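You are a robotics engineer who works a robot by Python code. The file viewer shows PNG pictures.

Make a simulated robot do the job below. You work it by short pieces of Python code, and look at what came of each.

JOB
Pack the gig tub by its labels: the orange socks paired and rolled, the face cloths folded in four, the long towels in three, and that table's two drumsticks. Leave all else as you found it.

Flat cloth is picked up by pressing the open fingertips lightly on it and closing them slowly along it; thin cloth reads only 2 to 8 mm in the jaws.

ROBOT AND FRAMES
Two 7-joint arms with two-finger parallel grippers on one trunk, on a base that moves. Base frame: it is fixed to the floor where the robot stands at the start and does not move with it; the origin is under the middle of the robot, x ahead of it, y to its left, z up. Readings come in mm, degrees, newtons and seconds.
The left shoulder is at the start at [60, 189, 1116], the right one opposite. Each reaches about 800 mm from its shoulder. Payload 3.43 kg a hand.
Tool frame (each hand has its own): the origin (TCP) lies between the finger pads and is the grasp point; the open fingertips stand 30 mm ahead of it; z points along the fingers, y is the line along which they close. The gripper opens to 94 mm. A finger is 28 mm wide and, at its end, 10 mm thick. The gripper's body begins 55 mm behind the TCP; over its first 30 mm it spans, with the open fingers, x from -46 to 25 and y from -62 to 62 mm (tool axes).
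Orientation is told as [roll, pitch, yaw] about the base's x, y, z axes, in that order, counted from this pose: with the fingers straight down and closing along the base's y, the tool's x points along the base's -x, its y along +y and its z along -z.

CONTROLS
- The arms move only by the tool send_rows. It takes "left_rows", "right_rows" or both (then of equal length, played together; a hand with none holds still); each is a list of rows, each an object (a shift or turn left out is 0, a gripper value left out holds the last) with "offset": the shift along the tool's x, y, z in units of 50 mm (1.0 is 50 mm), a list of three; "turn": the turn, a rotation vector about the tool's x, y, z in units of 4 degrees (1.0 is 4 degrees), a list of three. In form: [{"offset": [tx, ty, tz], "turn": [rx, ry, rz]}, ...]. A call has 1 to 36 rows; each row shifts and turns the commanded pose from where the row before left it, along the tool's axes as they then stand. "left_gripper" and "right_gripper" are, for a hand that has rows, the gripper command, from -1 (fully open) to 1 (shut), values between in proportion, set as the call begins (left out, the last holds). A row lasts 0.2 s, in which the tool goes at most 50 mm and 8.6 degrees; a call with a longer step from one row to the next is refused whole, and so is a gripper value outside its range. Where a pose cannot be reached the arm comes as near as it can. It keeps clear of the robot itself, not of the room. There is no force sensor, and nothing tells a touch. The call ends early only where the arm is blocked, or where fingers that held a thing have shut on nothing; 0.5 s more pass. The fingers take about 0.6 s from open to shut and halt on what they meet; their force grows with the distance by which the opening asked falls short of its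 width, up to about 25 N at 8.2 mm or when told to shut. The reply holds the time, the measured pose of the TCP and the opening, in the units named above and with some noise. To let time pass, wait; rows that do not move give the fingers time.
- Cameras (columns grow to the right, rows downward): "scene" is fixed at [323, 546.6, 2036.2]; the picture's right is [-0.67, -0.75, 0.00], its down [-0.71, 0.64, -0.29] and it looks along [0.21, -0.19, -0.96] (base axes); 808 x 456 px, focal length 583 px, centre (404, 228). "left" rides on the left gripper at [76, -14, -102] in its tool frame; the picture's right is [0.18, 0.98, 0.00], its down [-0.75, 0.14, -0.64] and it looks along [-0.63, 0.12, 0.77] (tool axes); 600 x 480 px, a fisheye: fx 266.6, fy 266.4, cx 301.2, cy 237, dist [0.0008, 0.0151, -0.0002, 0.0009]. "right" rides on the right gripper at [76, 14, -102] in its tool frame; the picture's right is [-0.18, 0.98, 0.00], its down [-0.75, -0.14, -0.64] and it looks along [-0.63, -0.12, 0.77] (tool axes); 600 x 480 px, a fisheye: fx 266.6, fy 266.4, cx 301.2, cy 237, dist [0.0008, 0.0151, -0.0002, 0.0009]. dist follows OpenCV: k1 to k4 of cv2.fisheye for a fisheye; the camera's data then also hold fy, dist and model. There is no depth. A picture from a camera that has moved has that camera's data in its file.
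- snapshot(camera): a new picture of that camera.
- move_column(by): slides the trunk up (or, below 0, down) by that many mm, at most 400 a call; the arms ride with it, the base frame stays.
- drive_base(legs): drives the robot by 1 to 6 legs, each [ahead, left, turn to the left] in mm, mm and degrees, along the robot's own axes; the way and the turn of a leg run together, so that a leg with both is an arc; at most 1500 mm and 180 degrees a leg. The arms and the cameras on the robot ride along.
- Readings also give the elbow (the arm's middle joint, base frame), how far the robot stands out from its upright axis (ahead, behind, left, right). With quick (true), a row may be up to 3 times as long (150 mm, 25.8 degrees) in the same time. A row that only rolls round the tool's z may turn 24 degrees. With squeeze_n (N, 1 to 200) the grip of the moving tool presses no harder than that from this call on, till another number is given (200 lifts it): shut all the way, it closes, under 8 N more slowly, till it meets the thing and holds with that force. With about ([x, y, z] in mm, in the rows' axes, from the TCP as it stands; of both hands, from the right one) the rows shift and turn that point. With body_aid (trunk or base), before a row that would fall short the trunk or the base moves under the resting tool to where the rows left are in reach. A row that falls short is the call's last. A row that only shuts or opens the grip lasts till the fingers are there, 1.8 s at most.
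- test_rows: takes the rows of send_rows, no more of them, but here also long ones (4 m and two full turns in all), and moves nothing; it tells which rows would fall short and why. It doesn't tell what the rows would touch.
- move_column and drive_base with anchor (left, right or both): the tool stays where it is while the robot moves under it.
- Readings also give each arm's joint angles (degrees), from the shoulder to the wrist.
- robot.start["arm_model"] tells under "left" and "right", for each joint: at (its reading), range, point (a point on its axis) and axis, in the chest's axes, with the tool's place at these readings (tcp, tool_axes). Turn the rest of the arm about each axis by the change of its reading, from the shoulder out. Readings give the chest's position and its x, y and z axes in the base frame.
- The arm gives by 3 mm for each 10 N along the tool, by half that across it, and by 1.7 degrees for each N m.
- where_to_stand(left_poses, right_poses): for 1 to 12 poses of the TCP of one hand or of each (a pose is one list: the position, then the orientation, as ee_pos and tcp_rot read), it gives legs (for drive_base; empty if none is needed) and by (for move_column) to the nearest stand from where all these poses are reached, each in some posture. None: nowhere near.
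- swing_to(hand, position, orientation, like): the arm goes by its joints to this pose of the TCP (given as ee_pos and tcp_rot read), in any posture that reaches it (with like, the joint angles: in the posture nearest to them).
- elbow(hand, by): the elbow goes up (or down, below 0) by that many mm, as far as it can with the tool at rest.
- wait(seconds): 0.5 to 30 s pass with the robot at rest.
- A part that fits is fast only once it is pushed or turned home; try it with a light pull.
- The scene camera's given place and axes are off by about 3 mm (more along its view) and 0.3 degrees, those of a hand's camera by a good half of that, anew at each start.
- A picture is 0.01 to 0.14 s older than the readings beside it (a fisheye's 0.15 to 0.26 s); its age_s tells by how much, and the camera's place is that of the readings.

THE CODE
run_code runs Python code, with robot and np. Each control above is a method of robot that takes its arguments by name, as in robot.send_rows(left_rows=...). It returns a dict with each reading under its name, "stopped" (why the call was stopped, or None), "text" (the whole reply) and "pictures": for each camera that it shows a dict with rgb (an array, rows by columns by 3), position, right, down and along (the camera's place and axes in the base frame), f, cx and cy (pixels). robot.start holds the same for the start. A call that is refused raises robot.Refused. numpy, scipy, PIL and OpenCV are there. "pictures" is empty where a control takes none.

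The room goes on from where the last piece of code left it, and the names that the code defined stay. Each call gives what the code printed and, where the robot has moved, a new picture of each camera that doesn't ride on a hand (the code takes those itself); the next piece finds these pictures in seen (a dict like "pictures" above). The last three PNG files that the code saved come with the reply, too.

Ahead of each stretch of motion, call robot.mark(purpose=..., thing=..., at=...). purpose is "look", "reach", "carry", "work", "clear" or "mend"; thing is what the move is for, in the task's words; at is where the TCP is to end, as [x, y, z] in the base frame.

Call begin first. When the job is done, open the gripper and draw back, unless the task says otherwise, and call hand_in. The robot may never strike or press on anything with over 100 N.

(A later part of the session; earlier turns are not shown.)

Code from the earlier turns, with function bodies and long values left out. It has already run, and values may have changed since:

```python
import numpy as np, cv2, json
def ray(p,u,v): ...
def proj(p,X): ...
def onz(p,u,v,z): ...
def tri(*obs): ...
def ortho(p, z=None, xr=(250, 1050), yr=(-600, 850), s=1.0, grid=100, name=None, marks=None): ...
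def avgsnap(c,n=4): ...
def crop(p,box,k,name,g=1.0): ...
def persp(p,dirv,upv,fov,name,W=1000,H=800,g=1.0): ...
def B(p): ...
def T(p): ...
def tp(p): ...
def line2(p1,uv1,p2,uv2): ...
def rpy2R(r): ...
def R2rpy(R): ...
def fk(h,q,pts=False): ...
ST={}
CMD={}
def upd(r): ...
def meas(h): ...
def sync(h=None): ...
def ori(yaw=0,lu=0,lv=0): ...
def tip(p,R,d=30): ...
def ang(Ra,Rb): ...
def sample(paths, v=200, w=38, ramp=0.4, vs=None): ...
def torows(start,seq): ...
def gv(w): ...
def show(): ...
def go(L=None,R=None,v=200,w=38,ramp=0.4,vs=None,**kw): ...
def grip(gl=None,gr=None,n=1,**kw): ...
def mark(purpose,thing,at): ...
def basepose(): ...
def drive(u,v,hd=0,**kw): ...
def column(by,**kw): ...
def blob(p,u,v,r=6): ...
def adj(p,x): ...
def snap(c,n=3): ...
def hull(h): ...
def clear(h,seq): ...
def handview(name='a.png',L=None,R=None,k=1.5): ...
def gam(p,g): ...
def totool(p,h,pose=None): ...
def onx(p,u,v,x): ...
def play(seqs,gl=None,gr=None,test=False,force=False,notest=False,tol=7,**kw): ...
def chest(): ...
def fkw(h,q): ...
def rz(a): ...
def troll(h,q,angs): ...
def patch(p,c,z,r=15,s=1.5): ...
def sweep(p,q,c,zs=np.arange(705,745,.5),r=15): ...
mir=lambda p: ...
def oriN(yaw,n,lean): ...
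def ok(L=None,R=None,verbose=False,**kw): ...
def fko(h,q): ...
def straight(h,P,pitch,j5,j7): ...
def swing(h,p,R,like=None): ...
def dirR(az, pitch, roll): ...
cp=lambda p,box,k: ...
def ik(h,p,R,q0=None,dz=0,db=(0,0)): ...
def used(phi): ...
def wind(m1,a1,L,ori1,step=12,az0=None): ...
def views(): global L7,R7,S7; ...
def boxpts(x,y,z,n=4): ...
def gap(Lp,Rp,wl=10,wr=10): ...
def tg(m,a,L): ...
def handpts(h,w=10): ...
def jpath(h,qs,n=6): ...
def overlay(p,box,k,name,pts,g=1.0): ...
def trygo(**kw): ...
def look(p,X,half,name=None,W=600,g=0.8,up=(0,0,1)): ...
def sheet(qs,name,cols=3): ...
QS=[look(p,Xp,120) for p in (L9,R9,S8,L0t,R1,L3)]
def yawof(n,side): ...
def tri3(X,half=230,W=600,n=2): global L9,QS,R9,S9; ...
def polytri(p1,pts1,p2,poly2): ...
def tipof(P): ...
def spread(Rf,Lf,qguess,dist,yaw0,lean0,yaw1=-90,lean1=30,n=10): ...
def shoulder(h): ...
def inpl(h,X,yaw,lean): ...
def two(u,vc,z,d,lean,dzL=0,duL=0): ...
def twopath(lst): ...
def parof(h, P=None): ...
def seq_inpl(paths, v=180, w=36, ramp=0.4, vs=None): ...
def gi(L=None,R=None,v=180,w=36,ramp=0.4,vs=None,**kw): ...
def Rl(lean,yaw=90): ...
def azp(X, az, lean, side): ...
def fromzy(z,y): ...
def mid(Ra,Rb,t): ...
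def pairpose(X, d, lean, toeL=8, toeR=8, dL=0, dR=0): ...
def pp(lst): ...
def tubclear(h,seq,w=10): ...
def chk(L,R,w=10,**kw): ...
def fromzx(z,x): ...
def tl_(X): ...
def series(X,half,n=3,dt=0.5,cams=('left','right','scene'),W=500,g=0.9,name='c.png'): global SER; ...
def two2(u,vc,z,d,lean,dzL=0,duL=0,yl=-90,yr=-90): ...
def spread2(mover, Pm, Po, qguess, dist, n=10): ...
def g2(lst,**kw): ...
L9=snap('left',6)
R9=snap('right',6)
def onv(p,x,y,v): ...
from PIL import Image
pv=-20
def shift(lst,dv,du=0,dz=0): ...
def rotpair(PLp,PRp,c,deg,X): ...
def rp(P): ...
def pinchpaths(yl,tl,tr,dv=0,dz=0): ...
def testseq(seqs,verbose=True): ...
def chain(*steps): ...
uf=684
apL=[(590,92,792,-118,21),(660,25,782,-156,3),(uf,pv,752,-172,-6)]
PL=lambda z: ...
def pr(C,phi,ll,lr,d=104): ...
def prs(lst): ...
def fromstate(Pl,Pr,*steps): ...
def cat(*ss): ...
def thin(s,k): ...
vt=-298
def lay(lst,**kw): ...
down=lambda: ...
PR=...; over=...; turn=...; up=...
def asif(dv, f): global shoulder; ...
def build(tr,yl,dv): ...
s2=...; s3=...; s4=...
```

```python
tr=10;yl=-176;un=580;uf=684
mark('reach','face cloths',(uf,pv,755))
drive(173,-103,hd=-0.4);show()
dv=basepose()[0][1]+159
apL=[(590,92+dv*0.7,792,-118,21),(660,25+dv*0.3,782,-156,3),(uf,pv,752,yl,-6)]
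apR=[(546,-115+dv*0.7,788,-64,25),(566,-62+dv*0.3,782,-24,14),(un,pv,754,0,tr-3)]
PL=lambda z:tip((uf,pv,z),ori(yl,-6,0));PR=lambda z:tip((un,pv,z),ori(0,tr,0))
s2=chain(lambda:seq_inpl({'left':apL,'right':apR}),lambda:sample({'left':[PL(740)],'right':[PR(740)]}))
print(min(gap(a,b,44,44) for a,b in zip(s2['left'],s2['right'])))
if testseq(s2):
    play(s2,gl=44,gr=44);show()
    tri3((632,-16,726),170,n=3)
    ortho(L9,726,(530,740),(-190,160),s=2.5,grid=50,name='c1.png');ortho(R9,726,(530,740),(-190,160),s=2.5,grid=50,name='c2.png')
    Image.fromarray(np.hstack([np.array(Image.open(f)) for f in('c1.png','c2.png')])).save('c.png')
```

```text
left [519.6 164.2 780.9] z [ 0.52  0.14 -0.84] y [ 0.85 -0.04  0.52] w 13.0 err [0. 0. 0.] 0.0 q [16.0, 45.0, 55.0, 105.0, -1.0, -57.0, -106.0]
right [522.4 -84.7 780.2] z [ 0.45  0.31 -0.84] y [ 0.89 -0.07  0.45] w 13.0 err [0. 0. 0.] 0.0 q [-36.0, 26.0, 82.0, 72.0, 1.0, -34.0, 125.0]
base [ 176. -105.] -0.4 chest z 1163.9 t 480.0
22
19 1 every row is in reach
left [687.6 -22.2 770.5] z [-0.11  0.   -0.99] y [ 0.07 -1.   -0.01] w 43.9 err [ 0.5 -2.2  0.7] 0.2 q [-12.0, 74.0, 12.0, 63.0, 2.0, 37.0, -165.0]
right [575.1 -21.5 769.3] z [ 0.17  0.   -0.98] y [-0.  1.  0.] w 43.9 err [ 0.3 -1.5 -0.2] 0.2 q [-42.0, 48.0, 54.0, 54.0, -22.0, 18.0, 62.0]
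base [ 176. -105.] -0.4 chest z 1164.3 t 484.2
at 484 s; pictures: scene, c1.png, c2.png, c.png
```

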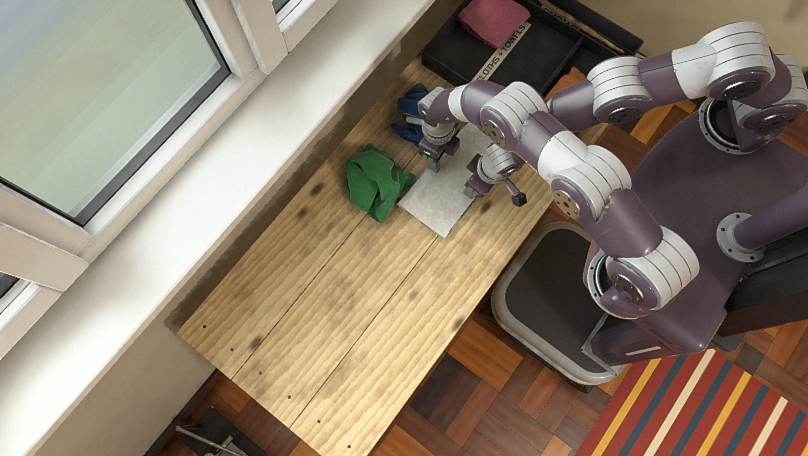

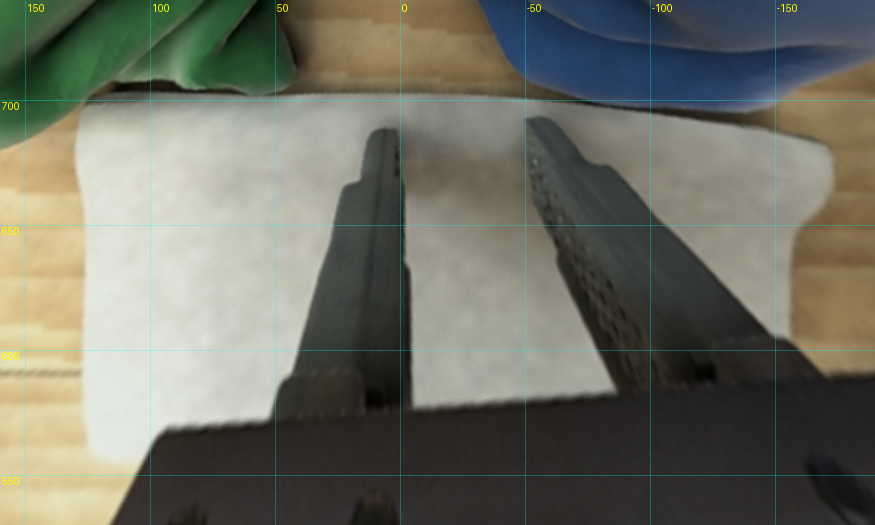

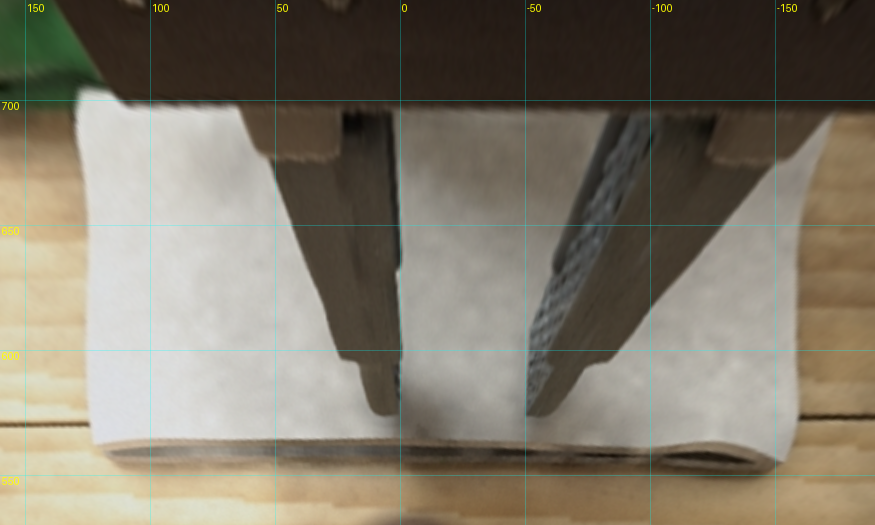

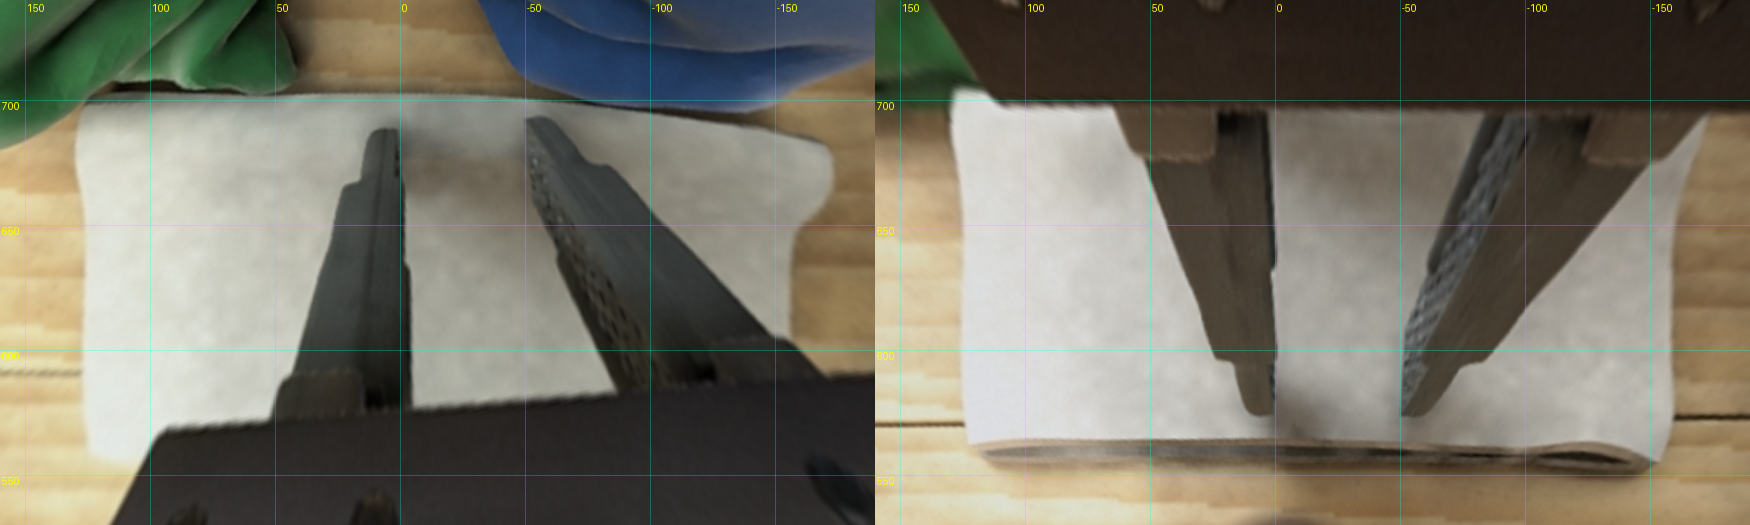

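```python
mark('reach','face cloths',(uf,pv,752))
go([PL(721.5)],[PR(722)],v=35);show()
for h in('left','right'): print(h,tipof(meas(h)).round(1))
```

```text
left [687.3 -21.7 754.2] z [-0.11  0.   -0.99] y [ 0.07 -1.   -0.01] w 43.9 err [ 0.2 -1.7  2.9] 0.3 q [-12.0, 77.0, 11.0, 60.0, 2.0, 38.0, -165.0]
right [575.1 -21.8 756.1] z [ 0.17  0.   -0.98] y [-0.  1.  0.] w 43.9 err [ 0.3 -1.8  4.6] 0.2 q [-42.0, 51.0, 53.0, 52.0, -22.0, 17.0, 63.0]
base [ 176. -105.] -0.4 chest z 1164.3 t 485.6
left [684.1 -21.5 724.4]
right [580.3 -21.7 726.6]
at 486 s; pictures: scene
```

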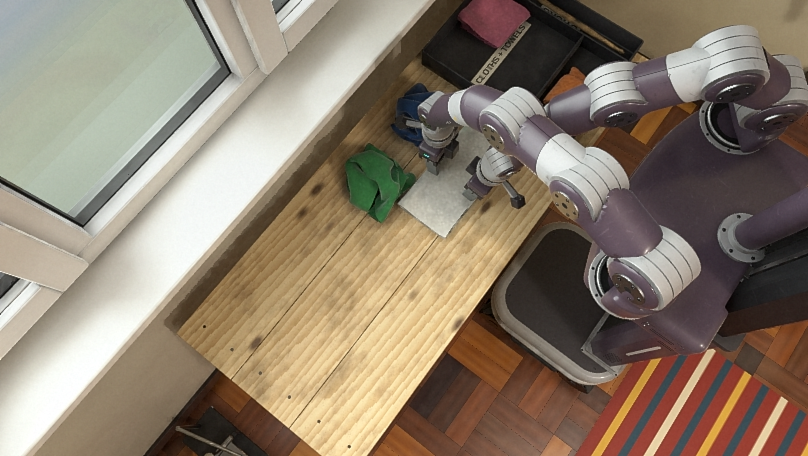

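```python
mark('work','face cloths',(uf,pv,754))
play({'left':[PL(721.7)]*6,'right':[PR(724)]*6},gl=0,gr=0,squeeze_n=25,notest=True);show()
tri3((632,-20,735),150,n=2)
```

```text
left [688.1 -22.  755.3] z [-0.11  0.   -0.99] y [ 0.07 -1.   -0.01] w 5.7 err [ 0.9 -2.   3.8] 0.2 q [-12.0, 77.0, 11.0, 61.0, 2.0, 37.0, -165.0]
right [575.7 -20.9 756.5] z [ 0.18  0.   -0.98] y [0.   1.   0.01] w 8.1 err [ 0.9 -0.9  3. ] 0.4 q [-42.0, 51.0, 53.0, 52.0, -23.0, 17.0, 63.0]
base [ 176. -105.] -0.4 chest z 1164.2 t 486.9
at 487 s; pictures: scene, b.png, a.png
```

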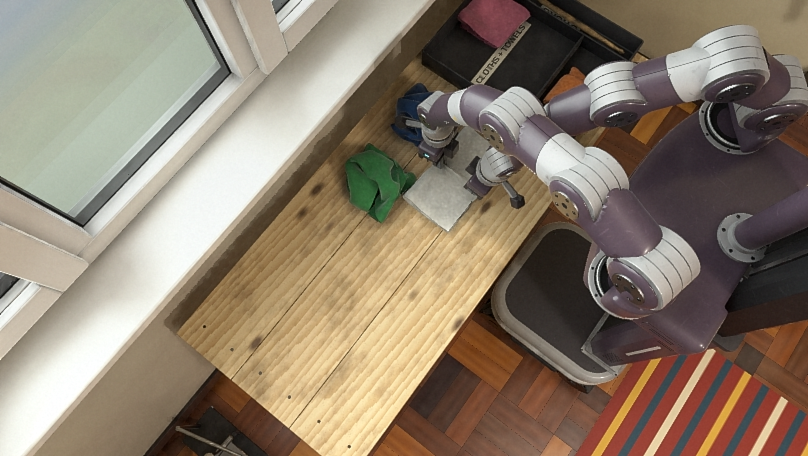

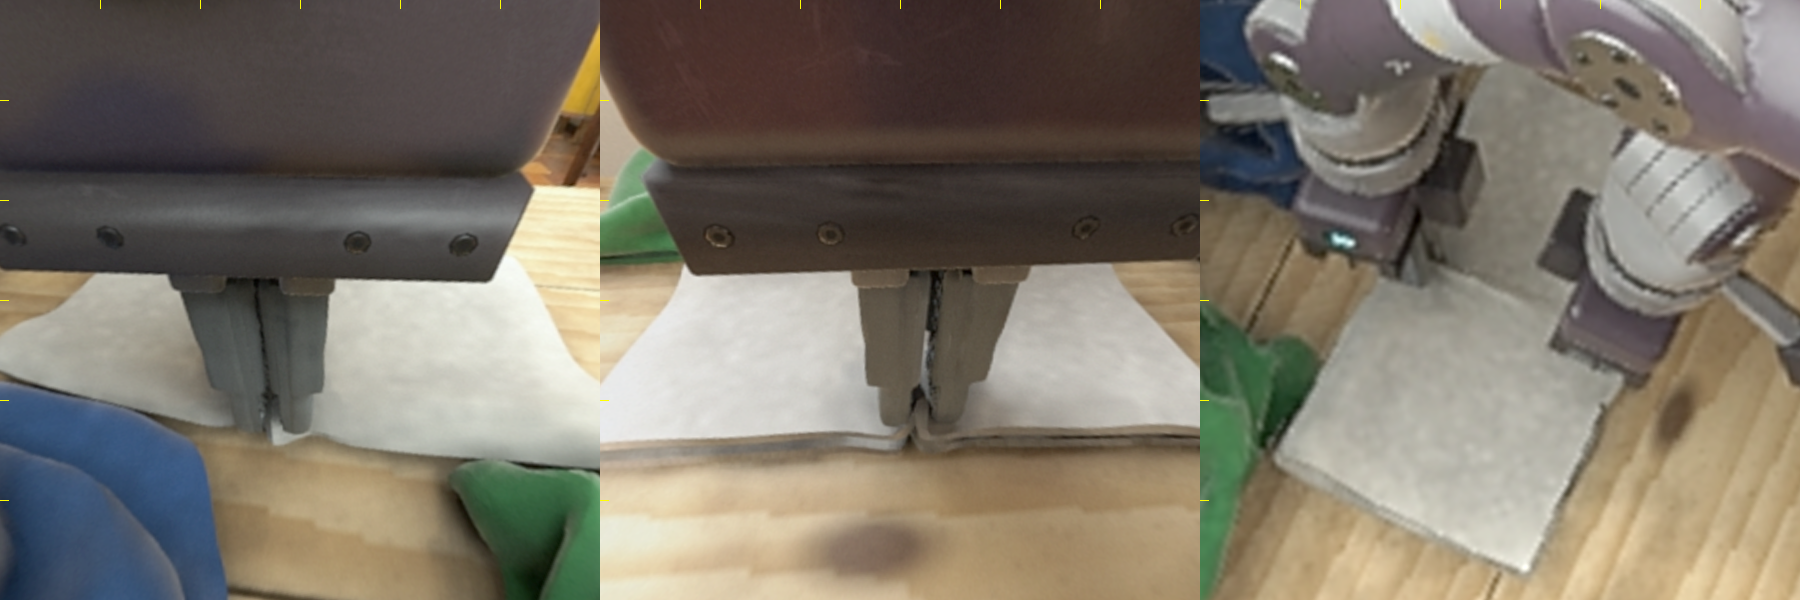

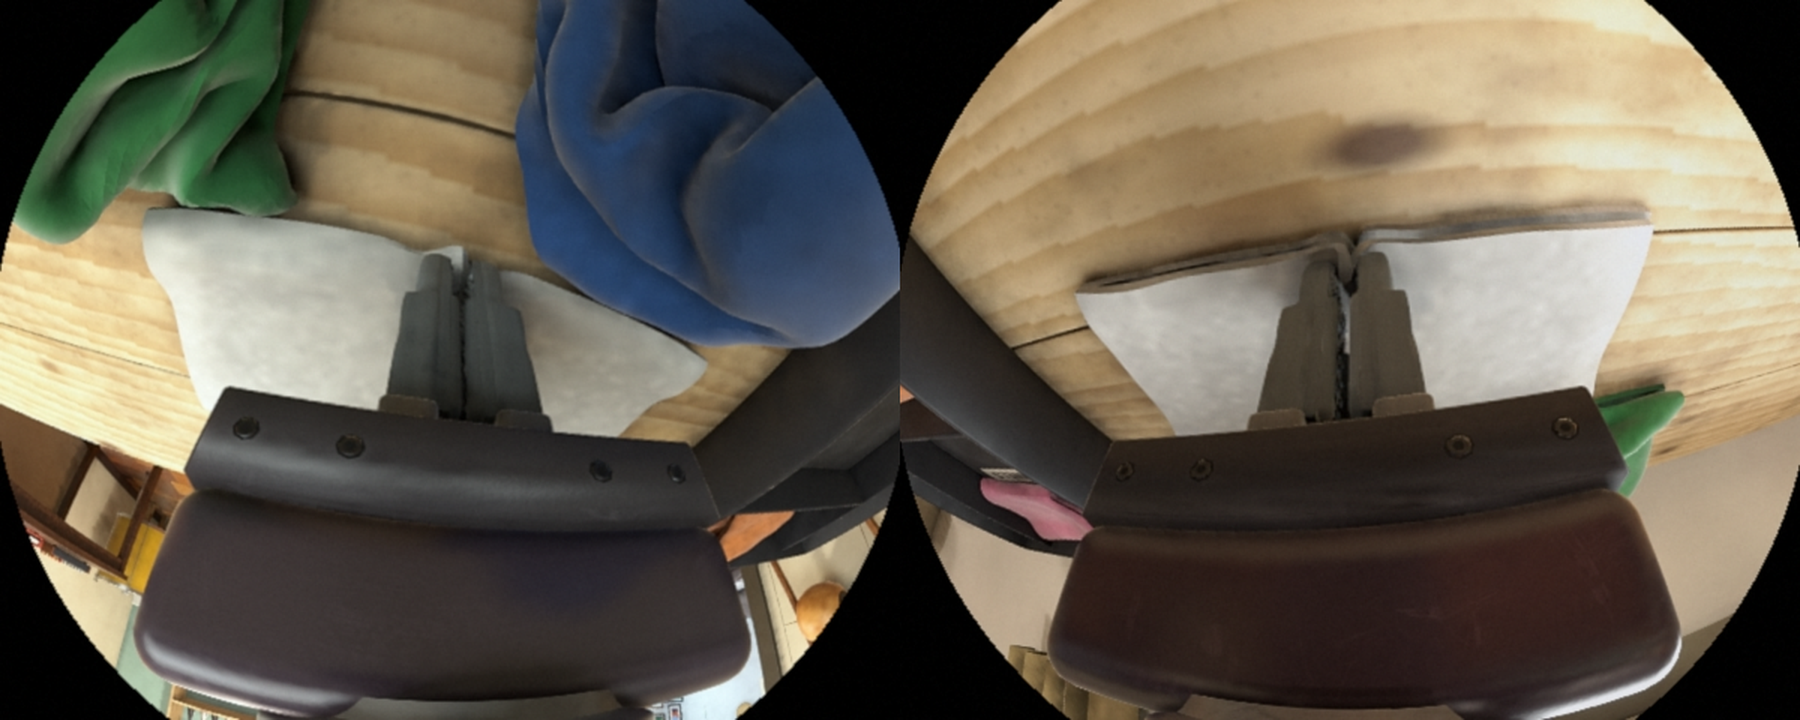

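```python
def smooth(s,h0=None):
    return s
up=lambda:sample({'left':[PL(765)],'right':[PR(767)]},v=80)
turn1=lambda:seq_inpl(prs([((632,-26,835),16,-4,13),((635,-60,890),52,12,24),((660,-130,928),88,30,32)]),v=110,w=28)
turn2=lambda:seq_inpl(prs([((745,-230,935),90,40,40)]),v=130,w=30)
s3=chain(up,turn1);s4=chain(up,turn1,turn2,over,down)
print(min(gap(a,b,10,10) for a,b in zip(s3['left'],s3['right'])))
if testseq(s3) and testseq(s4):
    mark('carry','face cloths',(645,-130,955))
    play(s3);show()
    tri3((665,-130,870),150,n=1)
```

```text
28
24 1 every row is in reach
53 2 every row is in reach
left [648.  -75.2 954.6] z [ 0.47 -0.17 -0.87] y [0.88 0.01 0.47] w 3.8 err [ 0.3 -2.3  0.6] 0.1 q [-21.0, 21.0, 35.0, 103.0, 4.0, -9.0, -74.0]
right [ 642.5 -188.6  953.2] z [ 0.51  0.13 -0.85] y [-0.86  0.08 -0.51] w 3.2 err [-0.3 -2.7 -0.2] 0.3 q [-15.0, 11.0, 50.0, 98.0, -1.0, -12.0, -73.0]
base [ 176. -105.] -0.4 chest z 1166.2 t 493.1
at 496 s; pictures: scene, b.png, a.png
```

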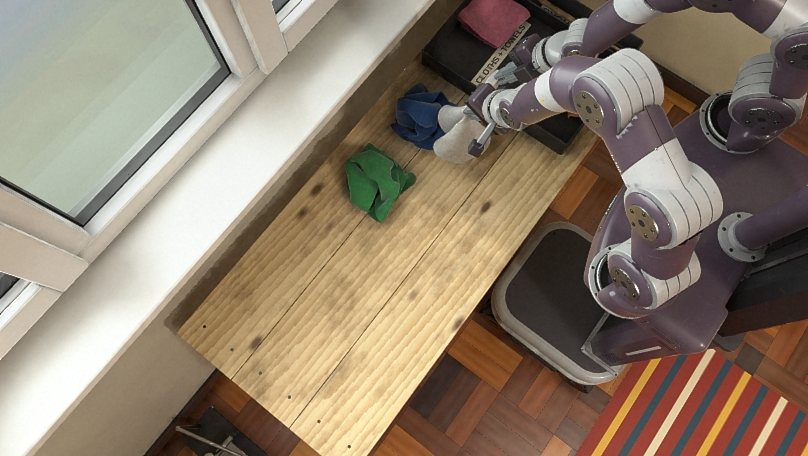

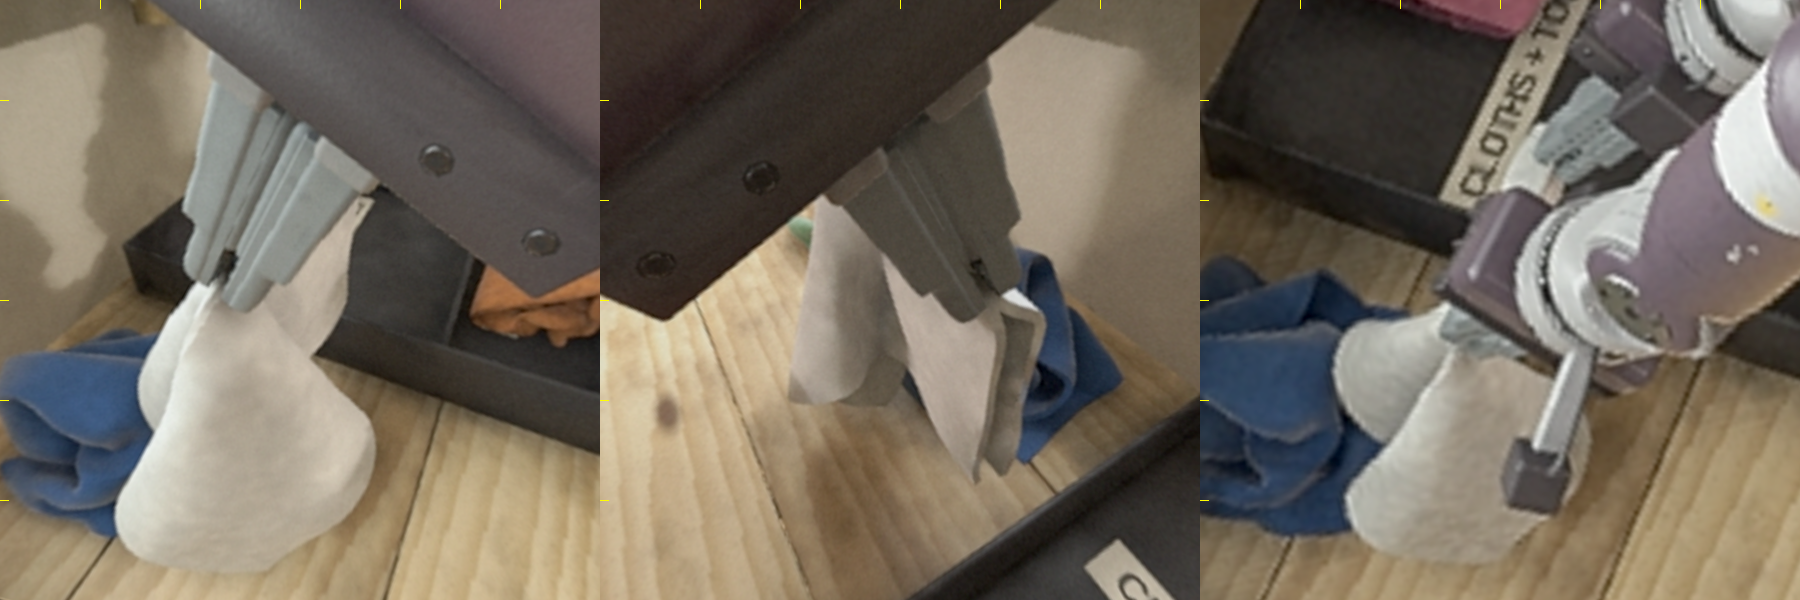

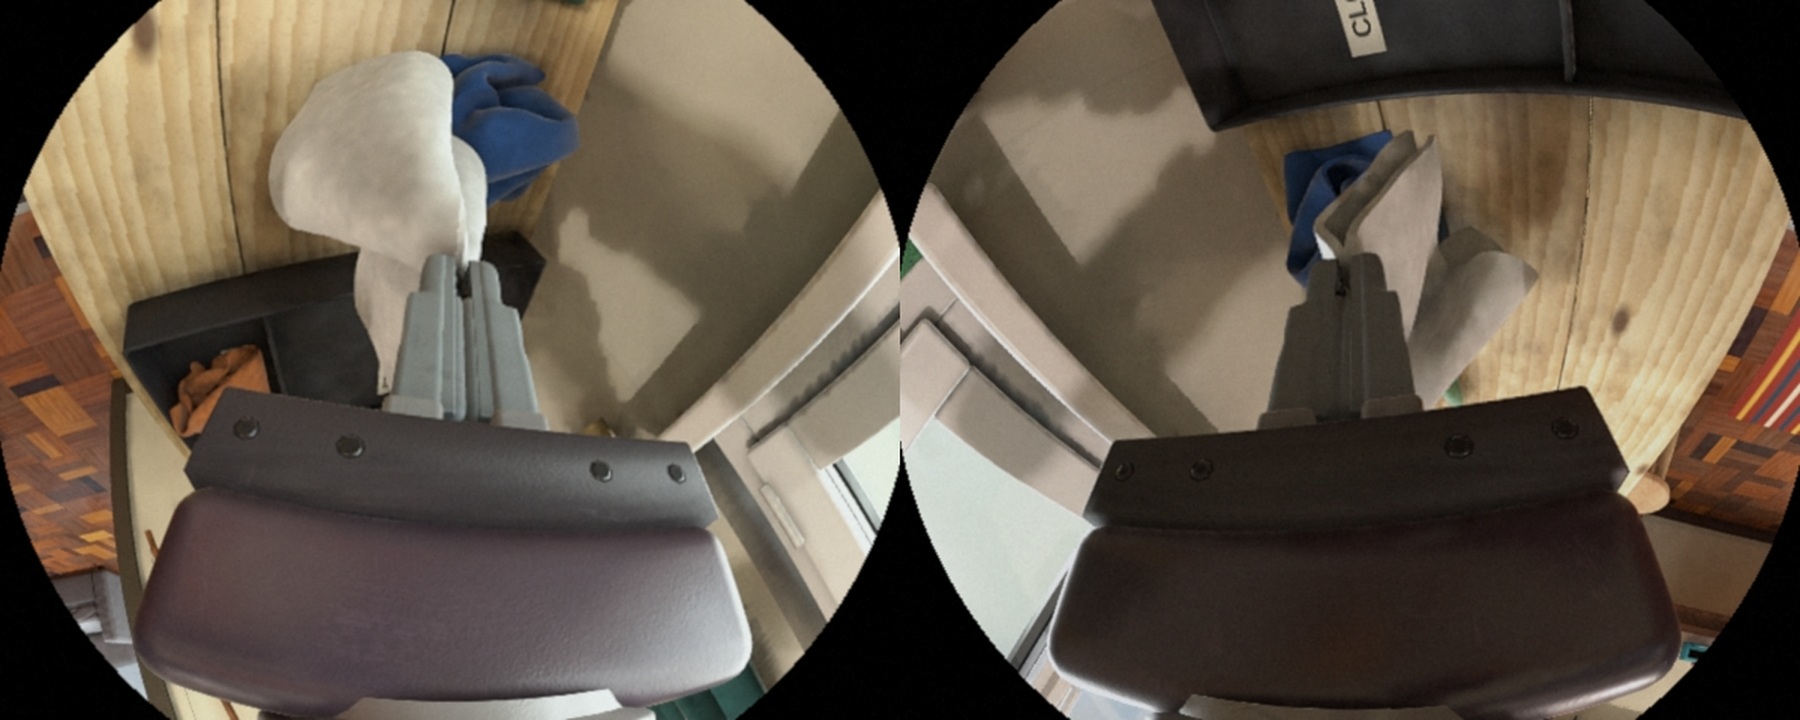

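```python
print(parof('left').round(),parof('right').round())
Lw=[(640,-50,945,-91,32),(610,40,935,-92,45),(575,110,925,-92,60)]
Rw=[(658,-182,935,88,32),(630,-150,1010,40,32),(610,-85,1045,-55,32)]
s=seq_inpl({'left':Lw,'right':Rw},v=150,w=45)
testseq(s);print([gap(a,b,36,10) for a,b in zip(s['left'],s['right'])])
q=ST['right_joint angles']
for P in s['right'][::3]:
    q,e=ik('right',*P,q0=q);print(q,e)
for az,pt in ((-60,0),(-60,-15),(-45,0)):
    z=np.array([np.cos(np.radians(az))*np.cos(np.radians(pt)),np.sin(np.radians(az))*np.cos(np.radians(pt)),np.sin(np.radians(pt))])
    P=tip((610,-50,925),fromzx(z,np.array([0,0,-1.])))
    print(az,pt,ik('left',*P,q0=[20,20,40,110,0,-60,-100]),ik('left',*P,q0=[20,20,40,110,-60,-60,-60]))
```

```text
[662. -78. 928. -92.  30.] [ 658. -182.  928.   88.   32.]
27 1 every row is in reach
[37, 49, 63, 74, 82, 91, 103, 106, 108, 112, 118, 125, 129, 131, 135, 139, 146, 152, 154, 150, 148, 145, 143, 143, 145, 145, 144]
[-15.  11.  49.  98.   1. -10. -74.] 0.0
[-16.   9.  48.  99.   1.  -8. -72.] 0.0
[-18.   2.  48. 102.   3.  -3. -54.] 0.0
[-20.   1.  40. 108.  17.  -1. -42.] 0.0
[-22.   4.  32. 113.  28.  -0. -32.] 0.0
[-24.   7.  23. 119.  39.  -0. -22.] 0.0
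[-26.  12.  13. 124.  49.  -0. -12.] 0.0
[-28.  18.   0. 130.  60.  -0.  -3.] 0.0
[-29.  25. -12. 136. 108.  -0. -31.] 0.6
-60 0 (array([ 16.,  59.,  36.,  98., -76., -93., -12.]), 0.0) (array([ 16.,  57.,  40.,  95., -76., -93., -11.]), 0.0)
-60 -15 (array([ 14.,  49.,  33., 109., -71., -78.,  -9.]), 0.0) (array([ 14.,  45.,  39., 105., -72., -77.,  -8.]), 0.0)
-45 0 (array([  10.,   56.,   45.,  101.,  -56., -103.,  -18.]), 0.0) (array([  10.,   54.,   49.,   99.,  -56., -102.,  -17.]), 0.0)
at 498 s; pictures: scene
```

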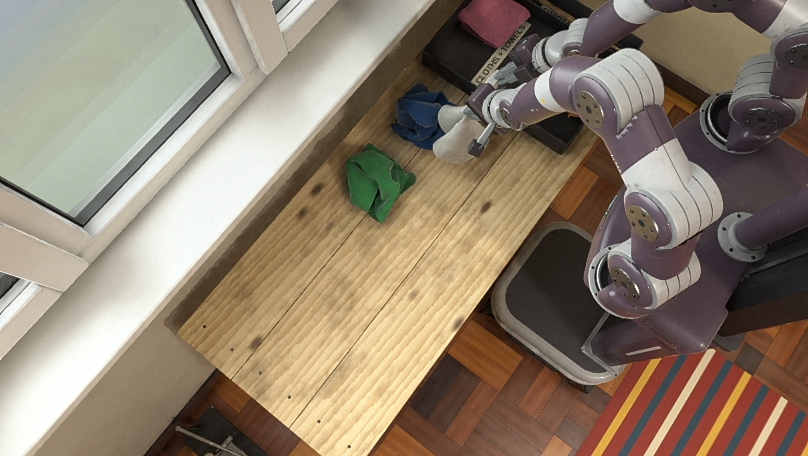

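```python
a1=lambda:seq_inpl({'left':[(625,-10,1040,-92,38)],'right':[(621,-114,1040,88,41)]},v=140)
s1=chain(a1)
def Lpose(X,az,pt):
    z=np.array([np.cos(np.radians(az))*np.cos(np.radians(pt)),np.sin(np.radians(az))*np.cos(np.radians(pt)),np.sin(np.radians(pt))])
    return tip(X,fromzx(z,np.array([0,0,-1.])))
def a2():
    sR=seq_inpl({'right':[(621,-114,1042,80,41),(615,-95,1045,10,41),(610,-85,1045,-55,41)]},v=150,w=42)['right']
    N=len(sR)
    P1=inpl('left',(600,30,1045),-92,42)
    sL=sample({'left':[P1,Lpose((575,70,1000),-35,-25),Lpose((555,50,940),-60,0)]},v=120,w=26)['left']
    while len(sL)<N: sL.append(sL[-1])
    while len(sR)<len(sL): sR.append(sR[-1])
    return {'left':sL,'right':sR}
s2=chain(a1,a2)
print(min(gap(a,b,10,10) for a,b in zip(s1['left'],s1['right'])),[gap(a,b,50,10) for a,b in zip(s2['left'],s2['right'])])
testseq(s1);testseq(s2)
q=ST['right_joint angles'];ql=ST['left_joint angles']
for P,Q in list(zip(s2['right'],s2['left']))[::4]:
    q,e=ik('right',*P,q0=q);ql,el=ik('left',*Q,q0=ql);print(q,e,ql,el)
```

```text
33 [33, 35, 37, 39, 41, 43, 43, 48, 63, 77, 88, 90, 93, 96, 102, 109, 114, 117, 117, 116, 116, 116, 117, 119, 123, 127, 130, 135, 140, 146, 152, 153]
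7 1 every row is in reach
32 1 every row is in reach
[-16.  10.  49.  99.   1. -10. -74.] 0.0 [-20.  20.  35. 104.   1.  -9. -72.] 0.0
[-24.  -4.  46. 109.   2.  -9. -67.] 0.0 [-15.   2.  33. 119.   1. -10. -78.] 0.0
[-26.  -8.  45. 110.   2.  -8. -57.] 0.0 [-10.  -7.  33. 128.  -0. -13. -81.] 0.0
[-27. -10.  47. 108.   3.  -6. -25.] 0.0 [  4.  -2.  24. 140. -35. -27. -47.] 0.0
[-28. -18.  60.  99.  14.  -1.  -3.] 0.0 [ 19.   6.  22. 142. -54. -43. -26.] 0.0
[-29. -18.  60.  99.  16.  -1.  28.] 0.0 [ 29.  16.  26. 140. -61. -58. -16.] 0.0
[-30. -18.  60.  99.  16.  -1.  60.] 0.0 [ 36.  28.  30. 134. -70. -71. -11.] 0.0
[-30. -18.  60.  99.  16.  -1.  68.] 0.0 [ 41.  49.  31. 115. -92. -82. -14.] 0.0
at 498 s; pictures: scene
```

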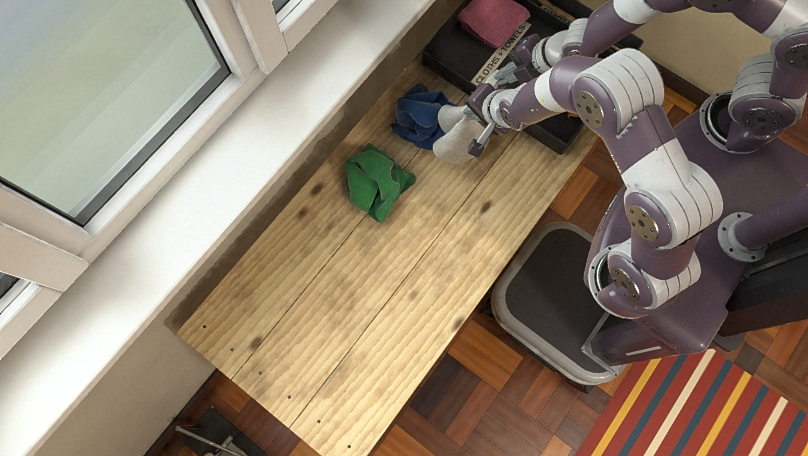

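```python
mark('mend','face cloths',(610,-90,1065))
column(115)
def a2():
    sR=seq_inpl({'right':[(650,-170,1043,82,33),(625,-120,1043,10,35),(612,-88,1043,-55,36)]},v=150,w=42)['right']
    P1=inpl('left',(630,-15,1050),-92,36)
    sL=sample({'left':[P1,Lpose((585,60,1010),-35,-28),Lpose((560,50,945),-60,-3)]},v=130,w=28)['left']
    while len(sL)<len(sR): sL.append(sL[-1])
    while len(sR)<len(sL): sR.append(sR[-1])
    return {'left':sL,'right':sR}
s2=chain(a2)
print([gap(a,b,50,10) for a,b in zip(s2['left'],s2['right'])])
q=ST['right_joint angles'];ql=ST['left_joint angles']
for P,Q in list(zip(s2['right'],s2['left']))[::5]:
    q,e=ik('right',*P,q0=q);ql,el=ik('left',*Q,q0=ql);print(q,e,ql,el)
testseq(s2)
tri3((660,-130,970),170,n=1)
```

```text
[34, 42, 57, 68, 76, 79, 85, 92, 101, 111, 117, 117, 116, 114, 113, 111, 112, 115, 120, 125, 132, 141, 148, 151]
[-16.  11.  50.  99.  -1. -11. -70.] 0.0 [-20.  20.  35. 104.   2. -10. -73.] 0.0
[-22.   9.  52. 101.   1. -15. -28.] 0.0 [ -5.  13.  41. 120. -19. -32. -58.] 0.0
[-25.   8.  53. 101.   1. -17.  15.] 0.0 [ 15.  22.  42. 122. -44. -52. -34.] 0.0
[-28.   8.  54. 101.   1. -17.  58.] 0.0 [ 28.  35.  46. 117. -56. -69. -19.] 0.0
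[-29.   8.  54. 100.   1. -18.  83.] 0.0 [ 39.  62.  41.  93. -88. -79. -15.] 0.0
24 1 every row is in reach
at 503 s; pictures: scene, b.png, a.png
```

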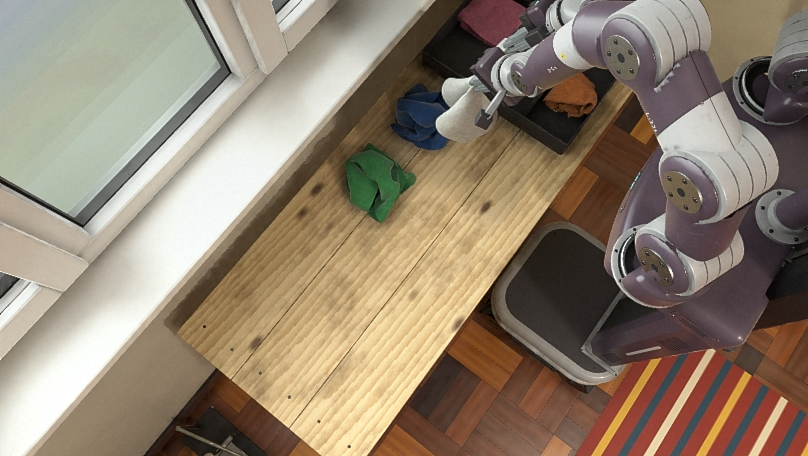

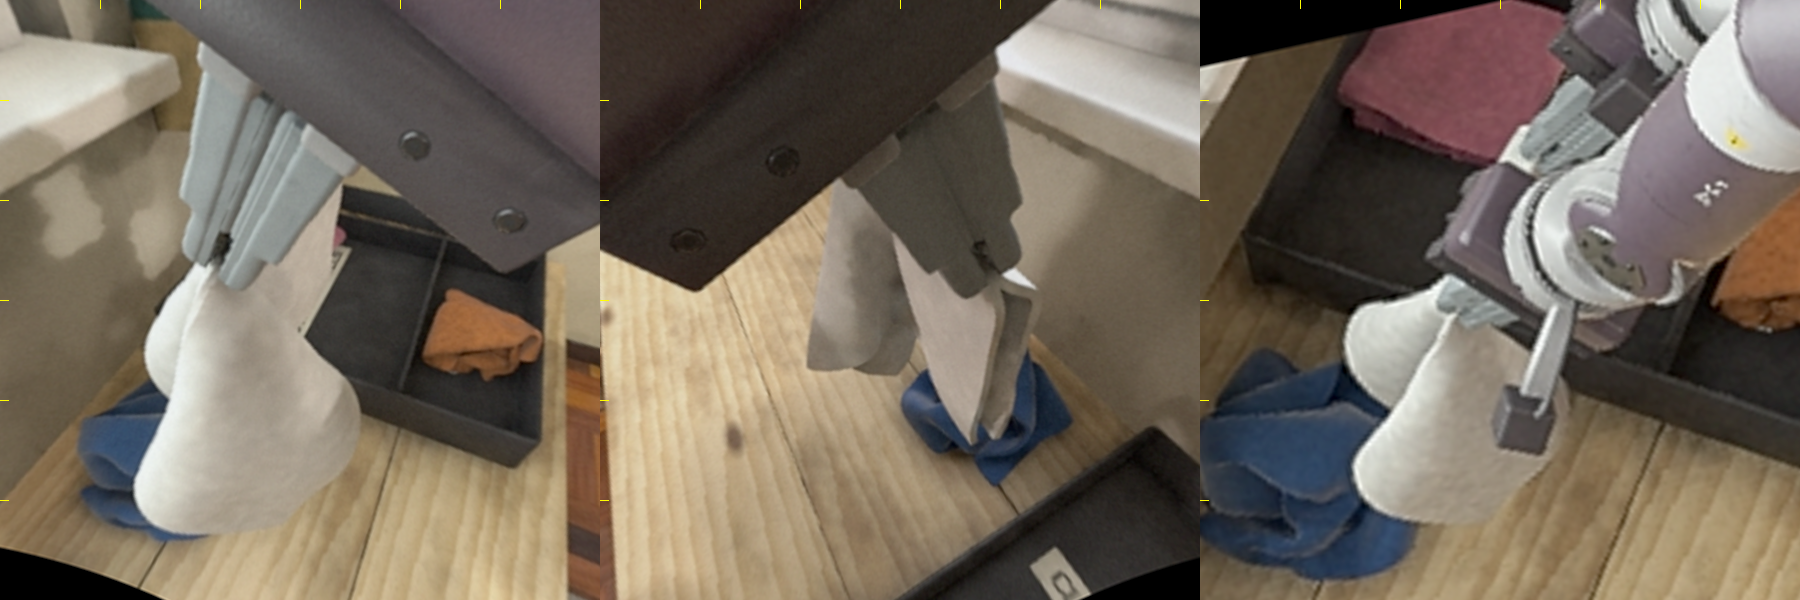

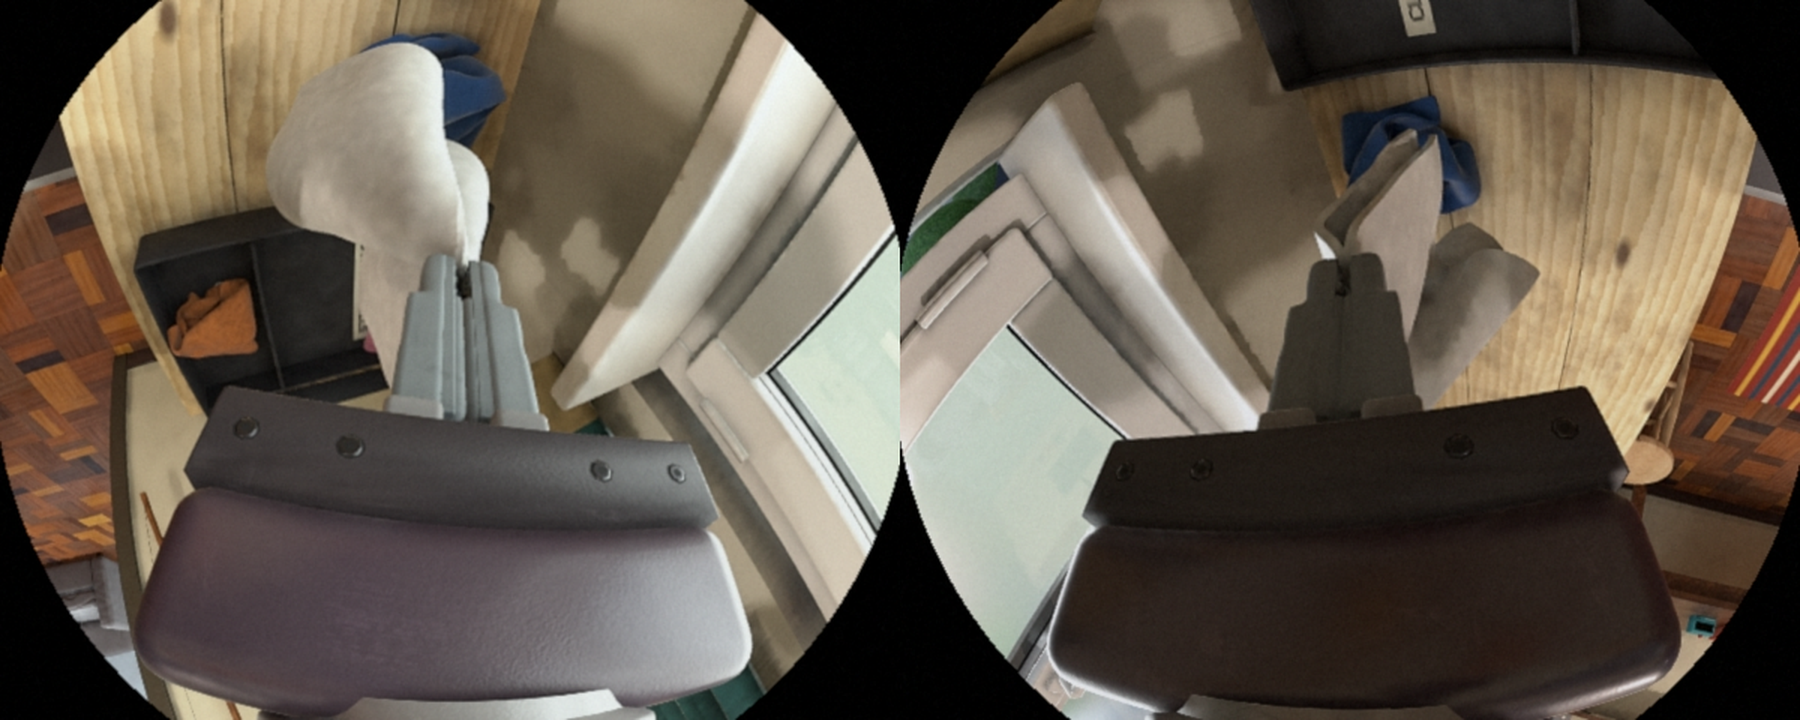

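```python
s2={h:[CMD[h]]*2+s2[h] for h in s2}
play(s2,gl=50);show()
tri3((620,-80,920),190,n=1)
```

```text
left [544.8  76.8 947. ] z [ 0.5  -0.87 -0.06] y [0.87 0.5  0.  ] w 50.2 err [-0.2  0.8  0.4] 0.2 q [40.0, 73.0, 41.0, 77.0, -99.0, -85.0, -11.0]
right [ 595.   -96.1 1067.8] z [ 0.52  0.27 -0.81] y [0.65 0.49 0.58] w 3.0 err [-1.4  0.2  0.5] 0.3 q [-29.0, 8.0, 54.0, 101.0, 2.0, -19.0, 82.0]
base [ 176. -105.] -0.4 chest z 1280.1 t 509.7
at 512 s; pictures: scene, b.png, a.png
```

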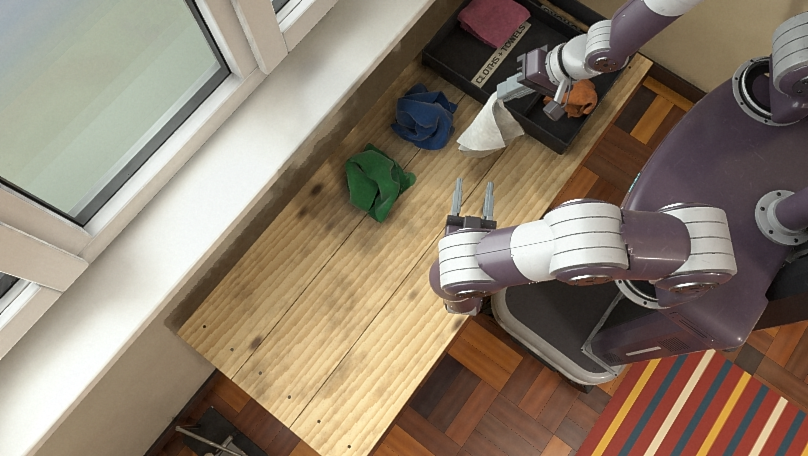

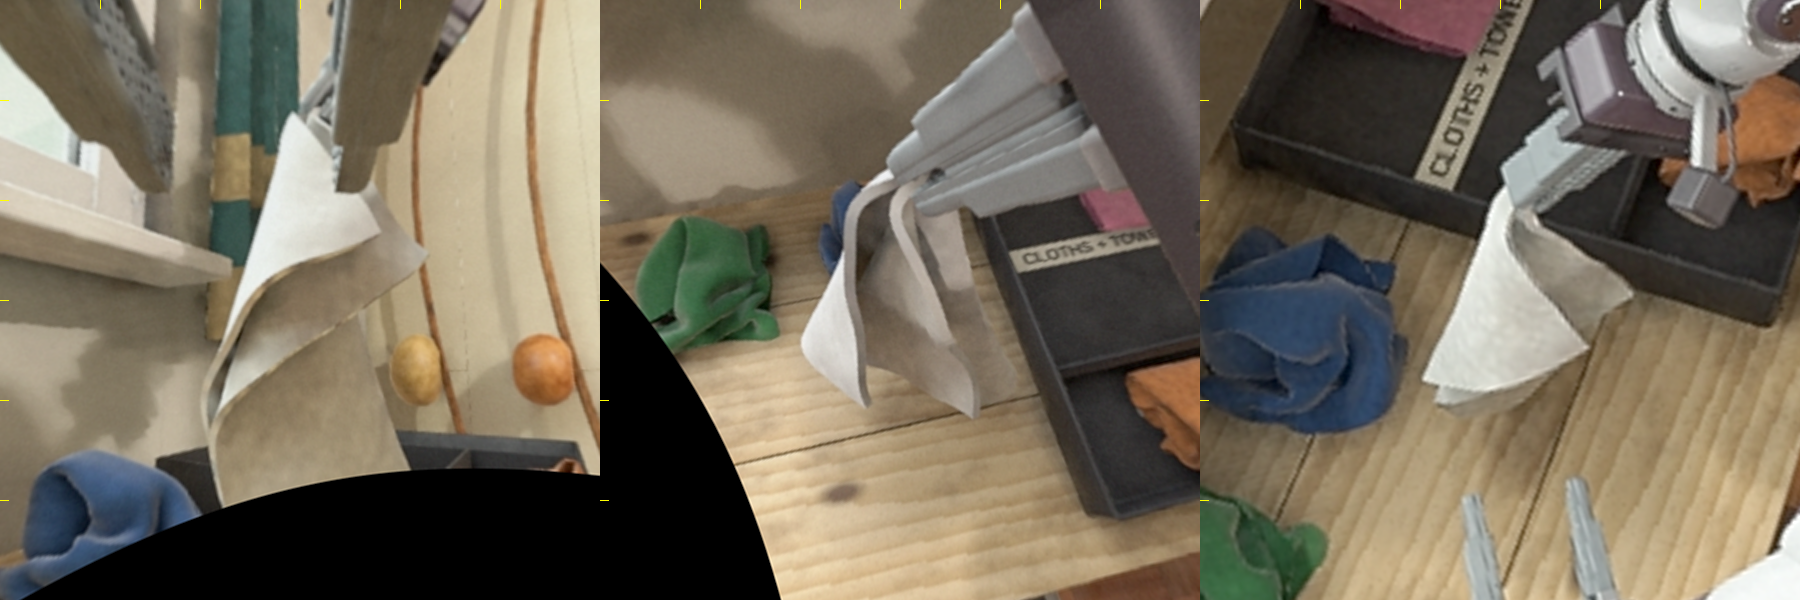

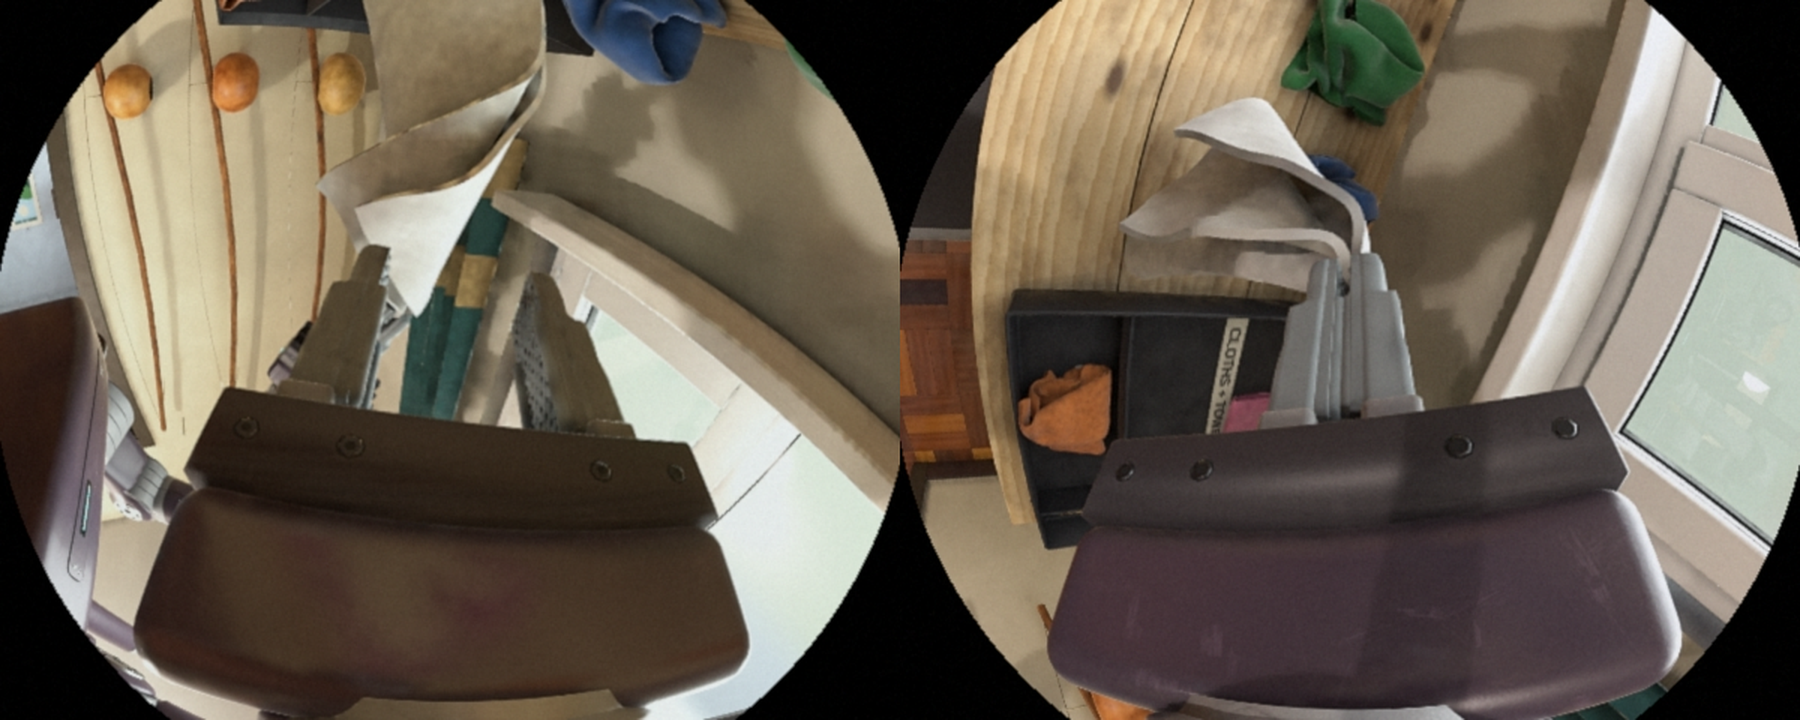

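```python
A=tri((QS[0],380,233),(QS[1],265,407),(QS[2],388,349));Bc=tri((QS[0],428,256),(QS[1],375,417),(QS[2],433,296))
print(A,Bc)
print('belly',tri((QS[1],203,345),(QS[2],224,380)))
series((600,-55,930),110,n=3,dt=0.5,W=450)
```

```text
(array([553.8, -49.9, 947. ]), [1.9, 2.6, 3.0]) (array([539.9, -99.5, 942.7]), [3.5, 2.8, 0.7])
belly (array([633.8, -16.2, 890.1]), [18.1, 18.1])
at 514 s; pictures: scene, c.png
```

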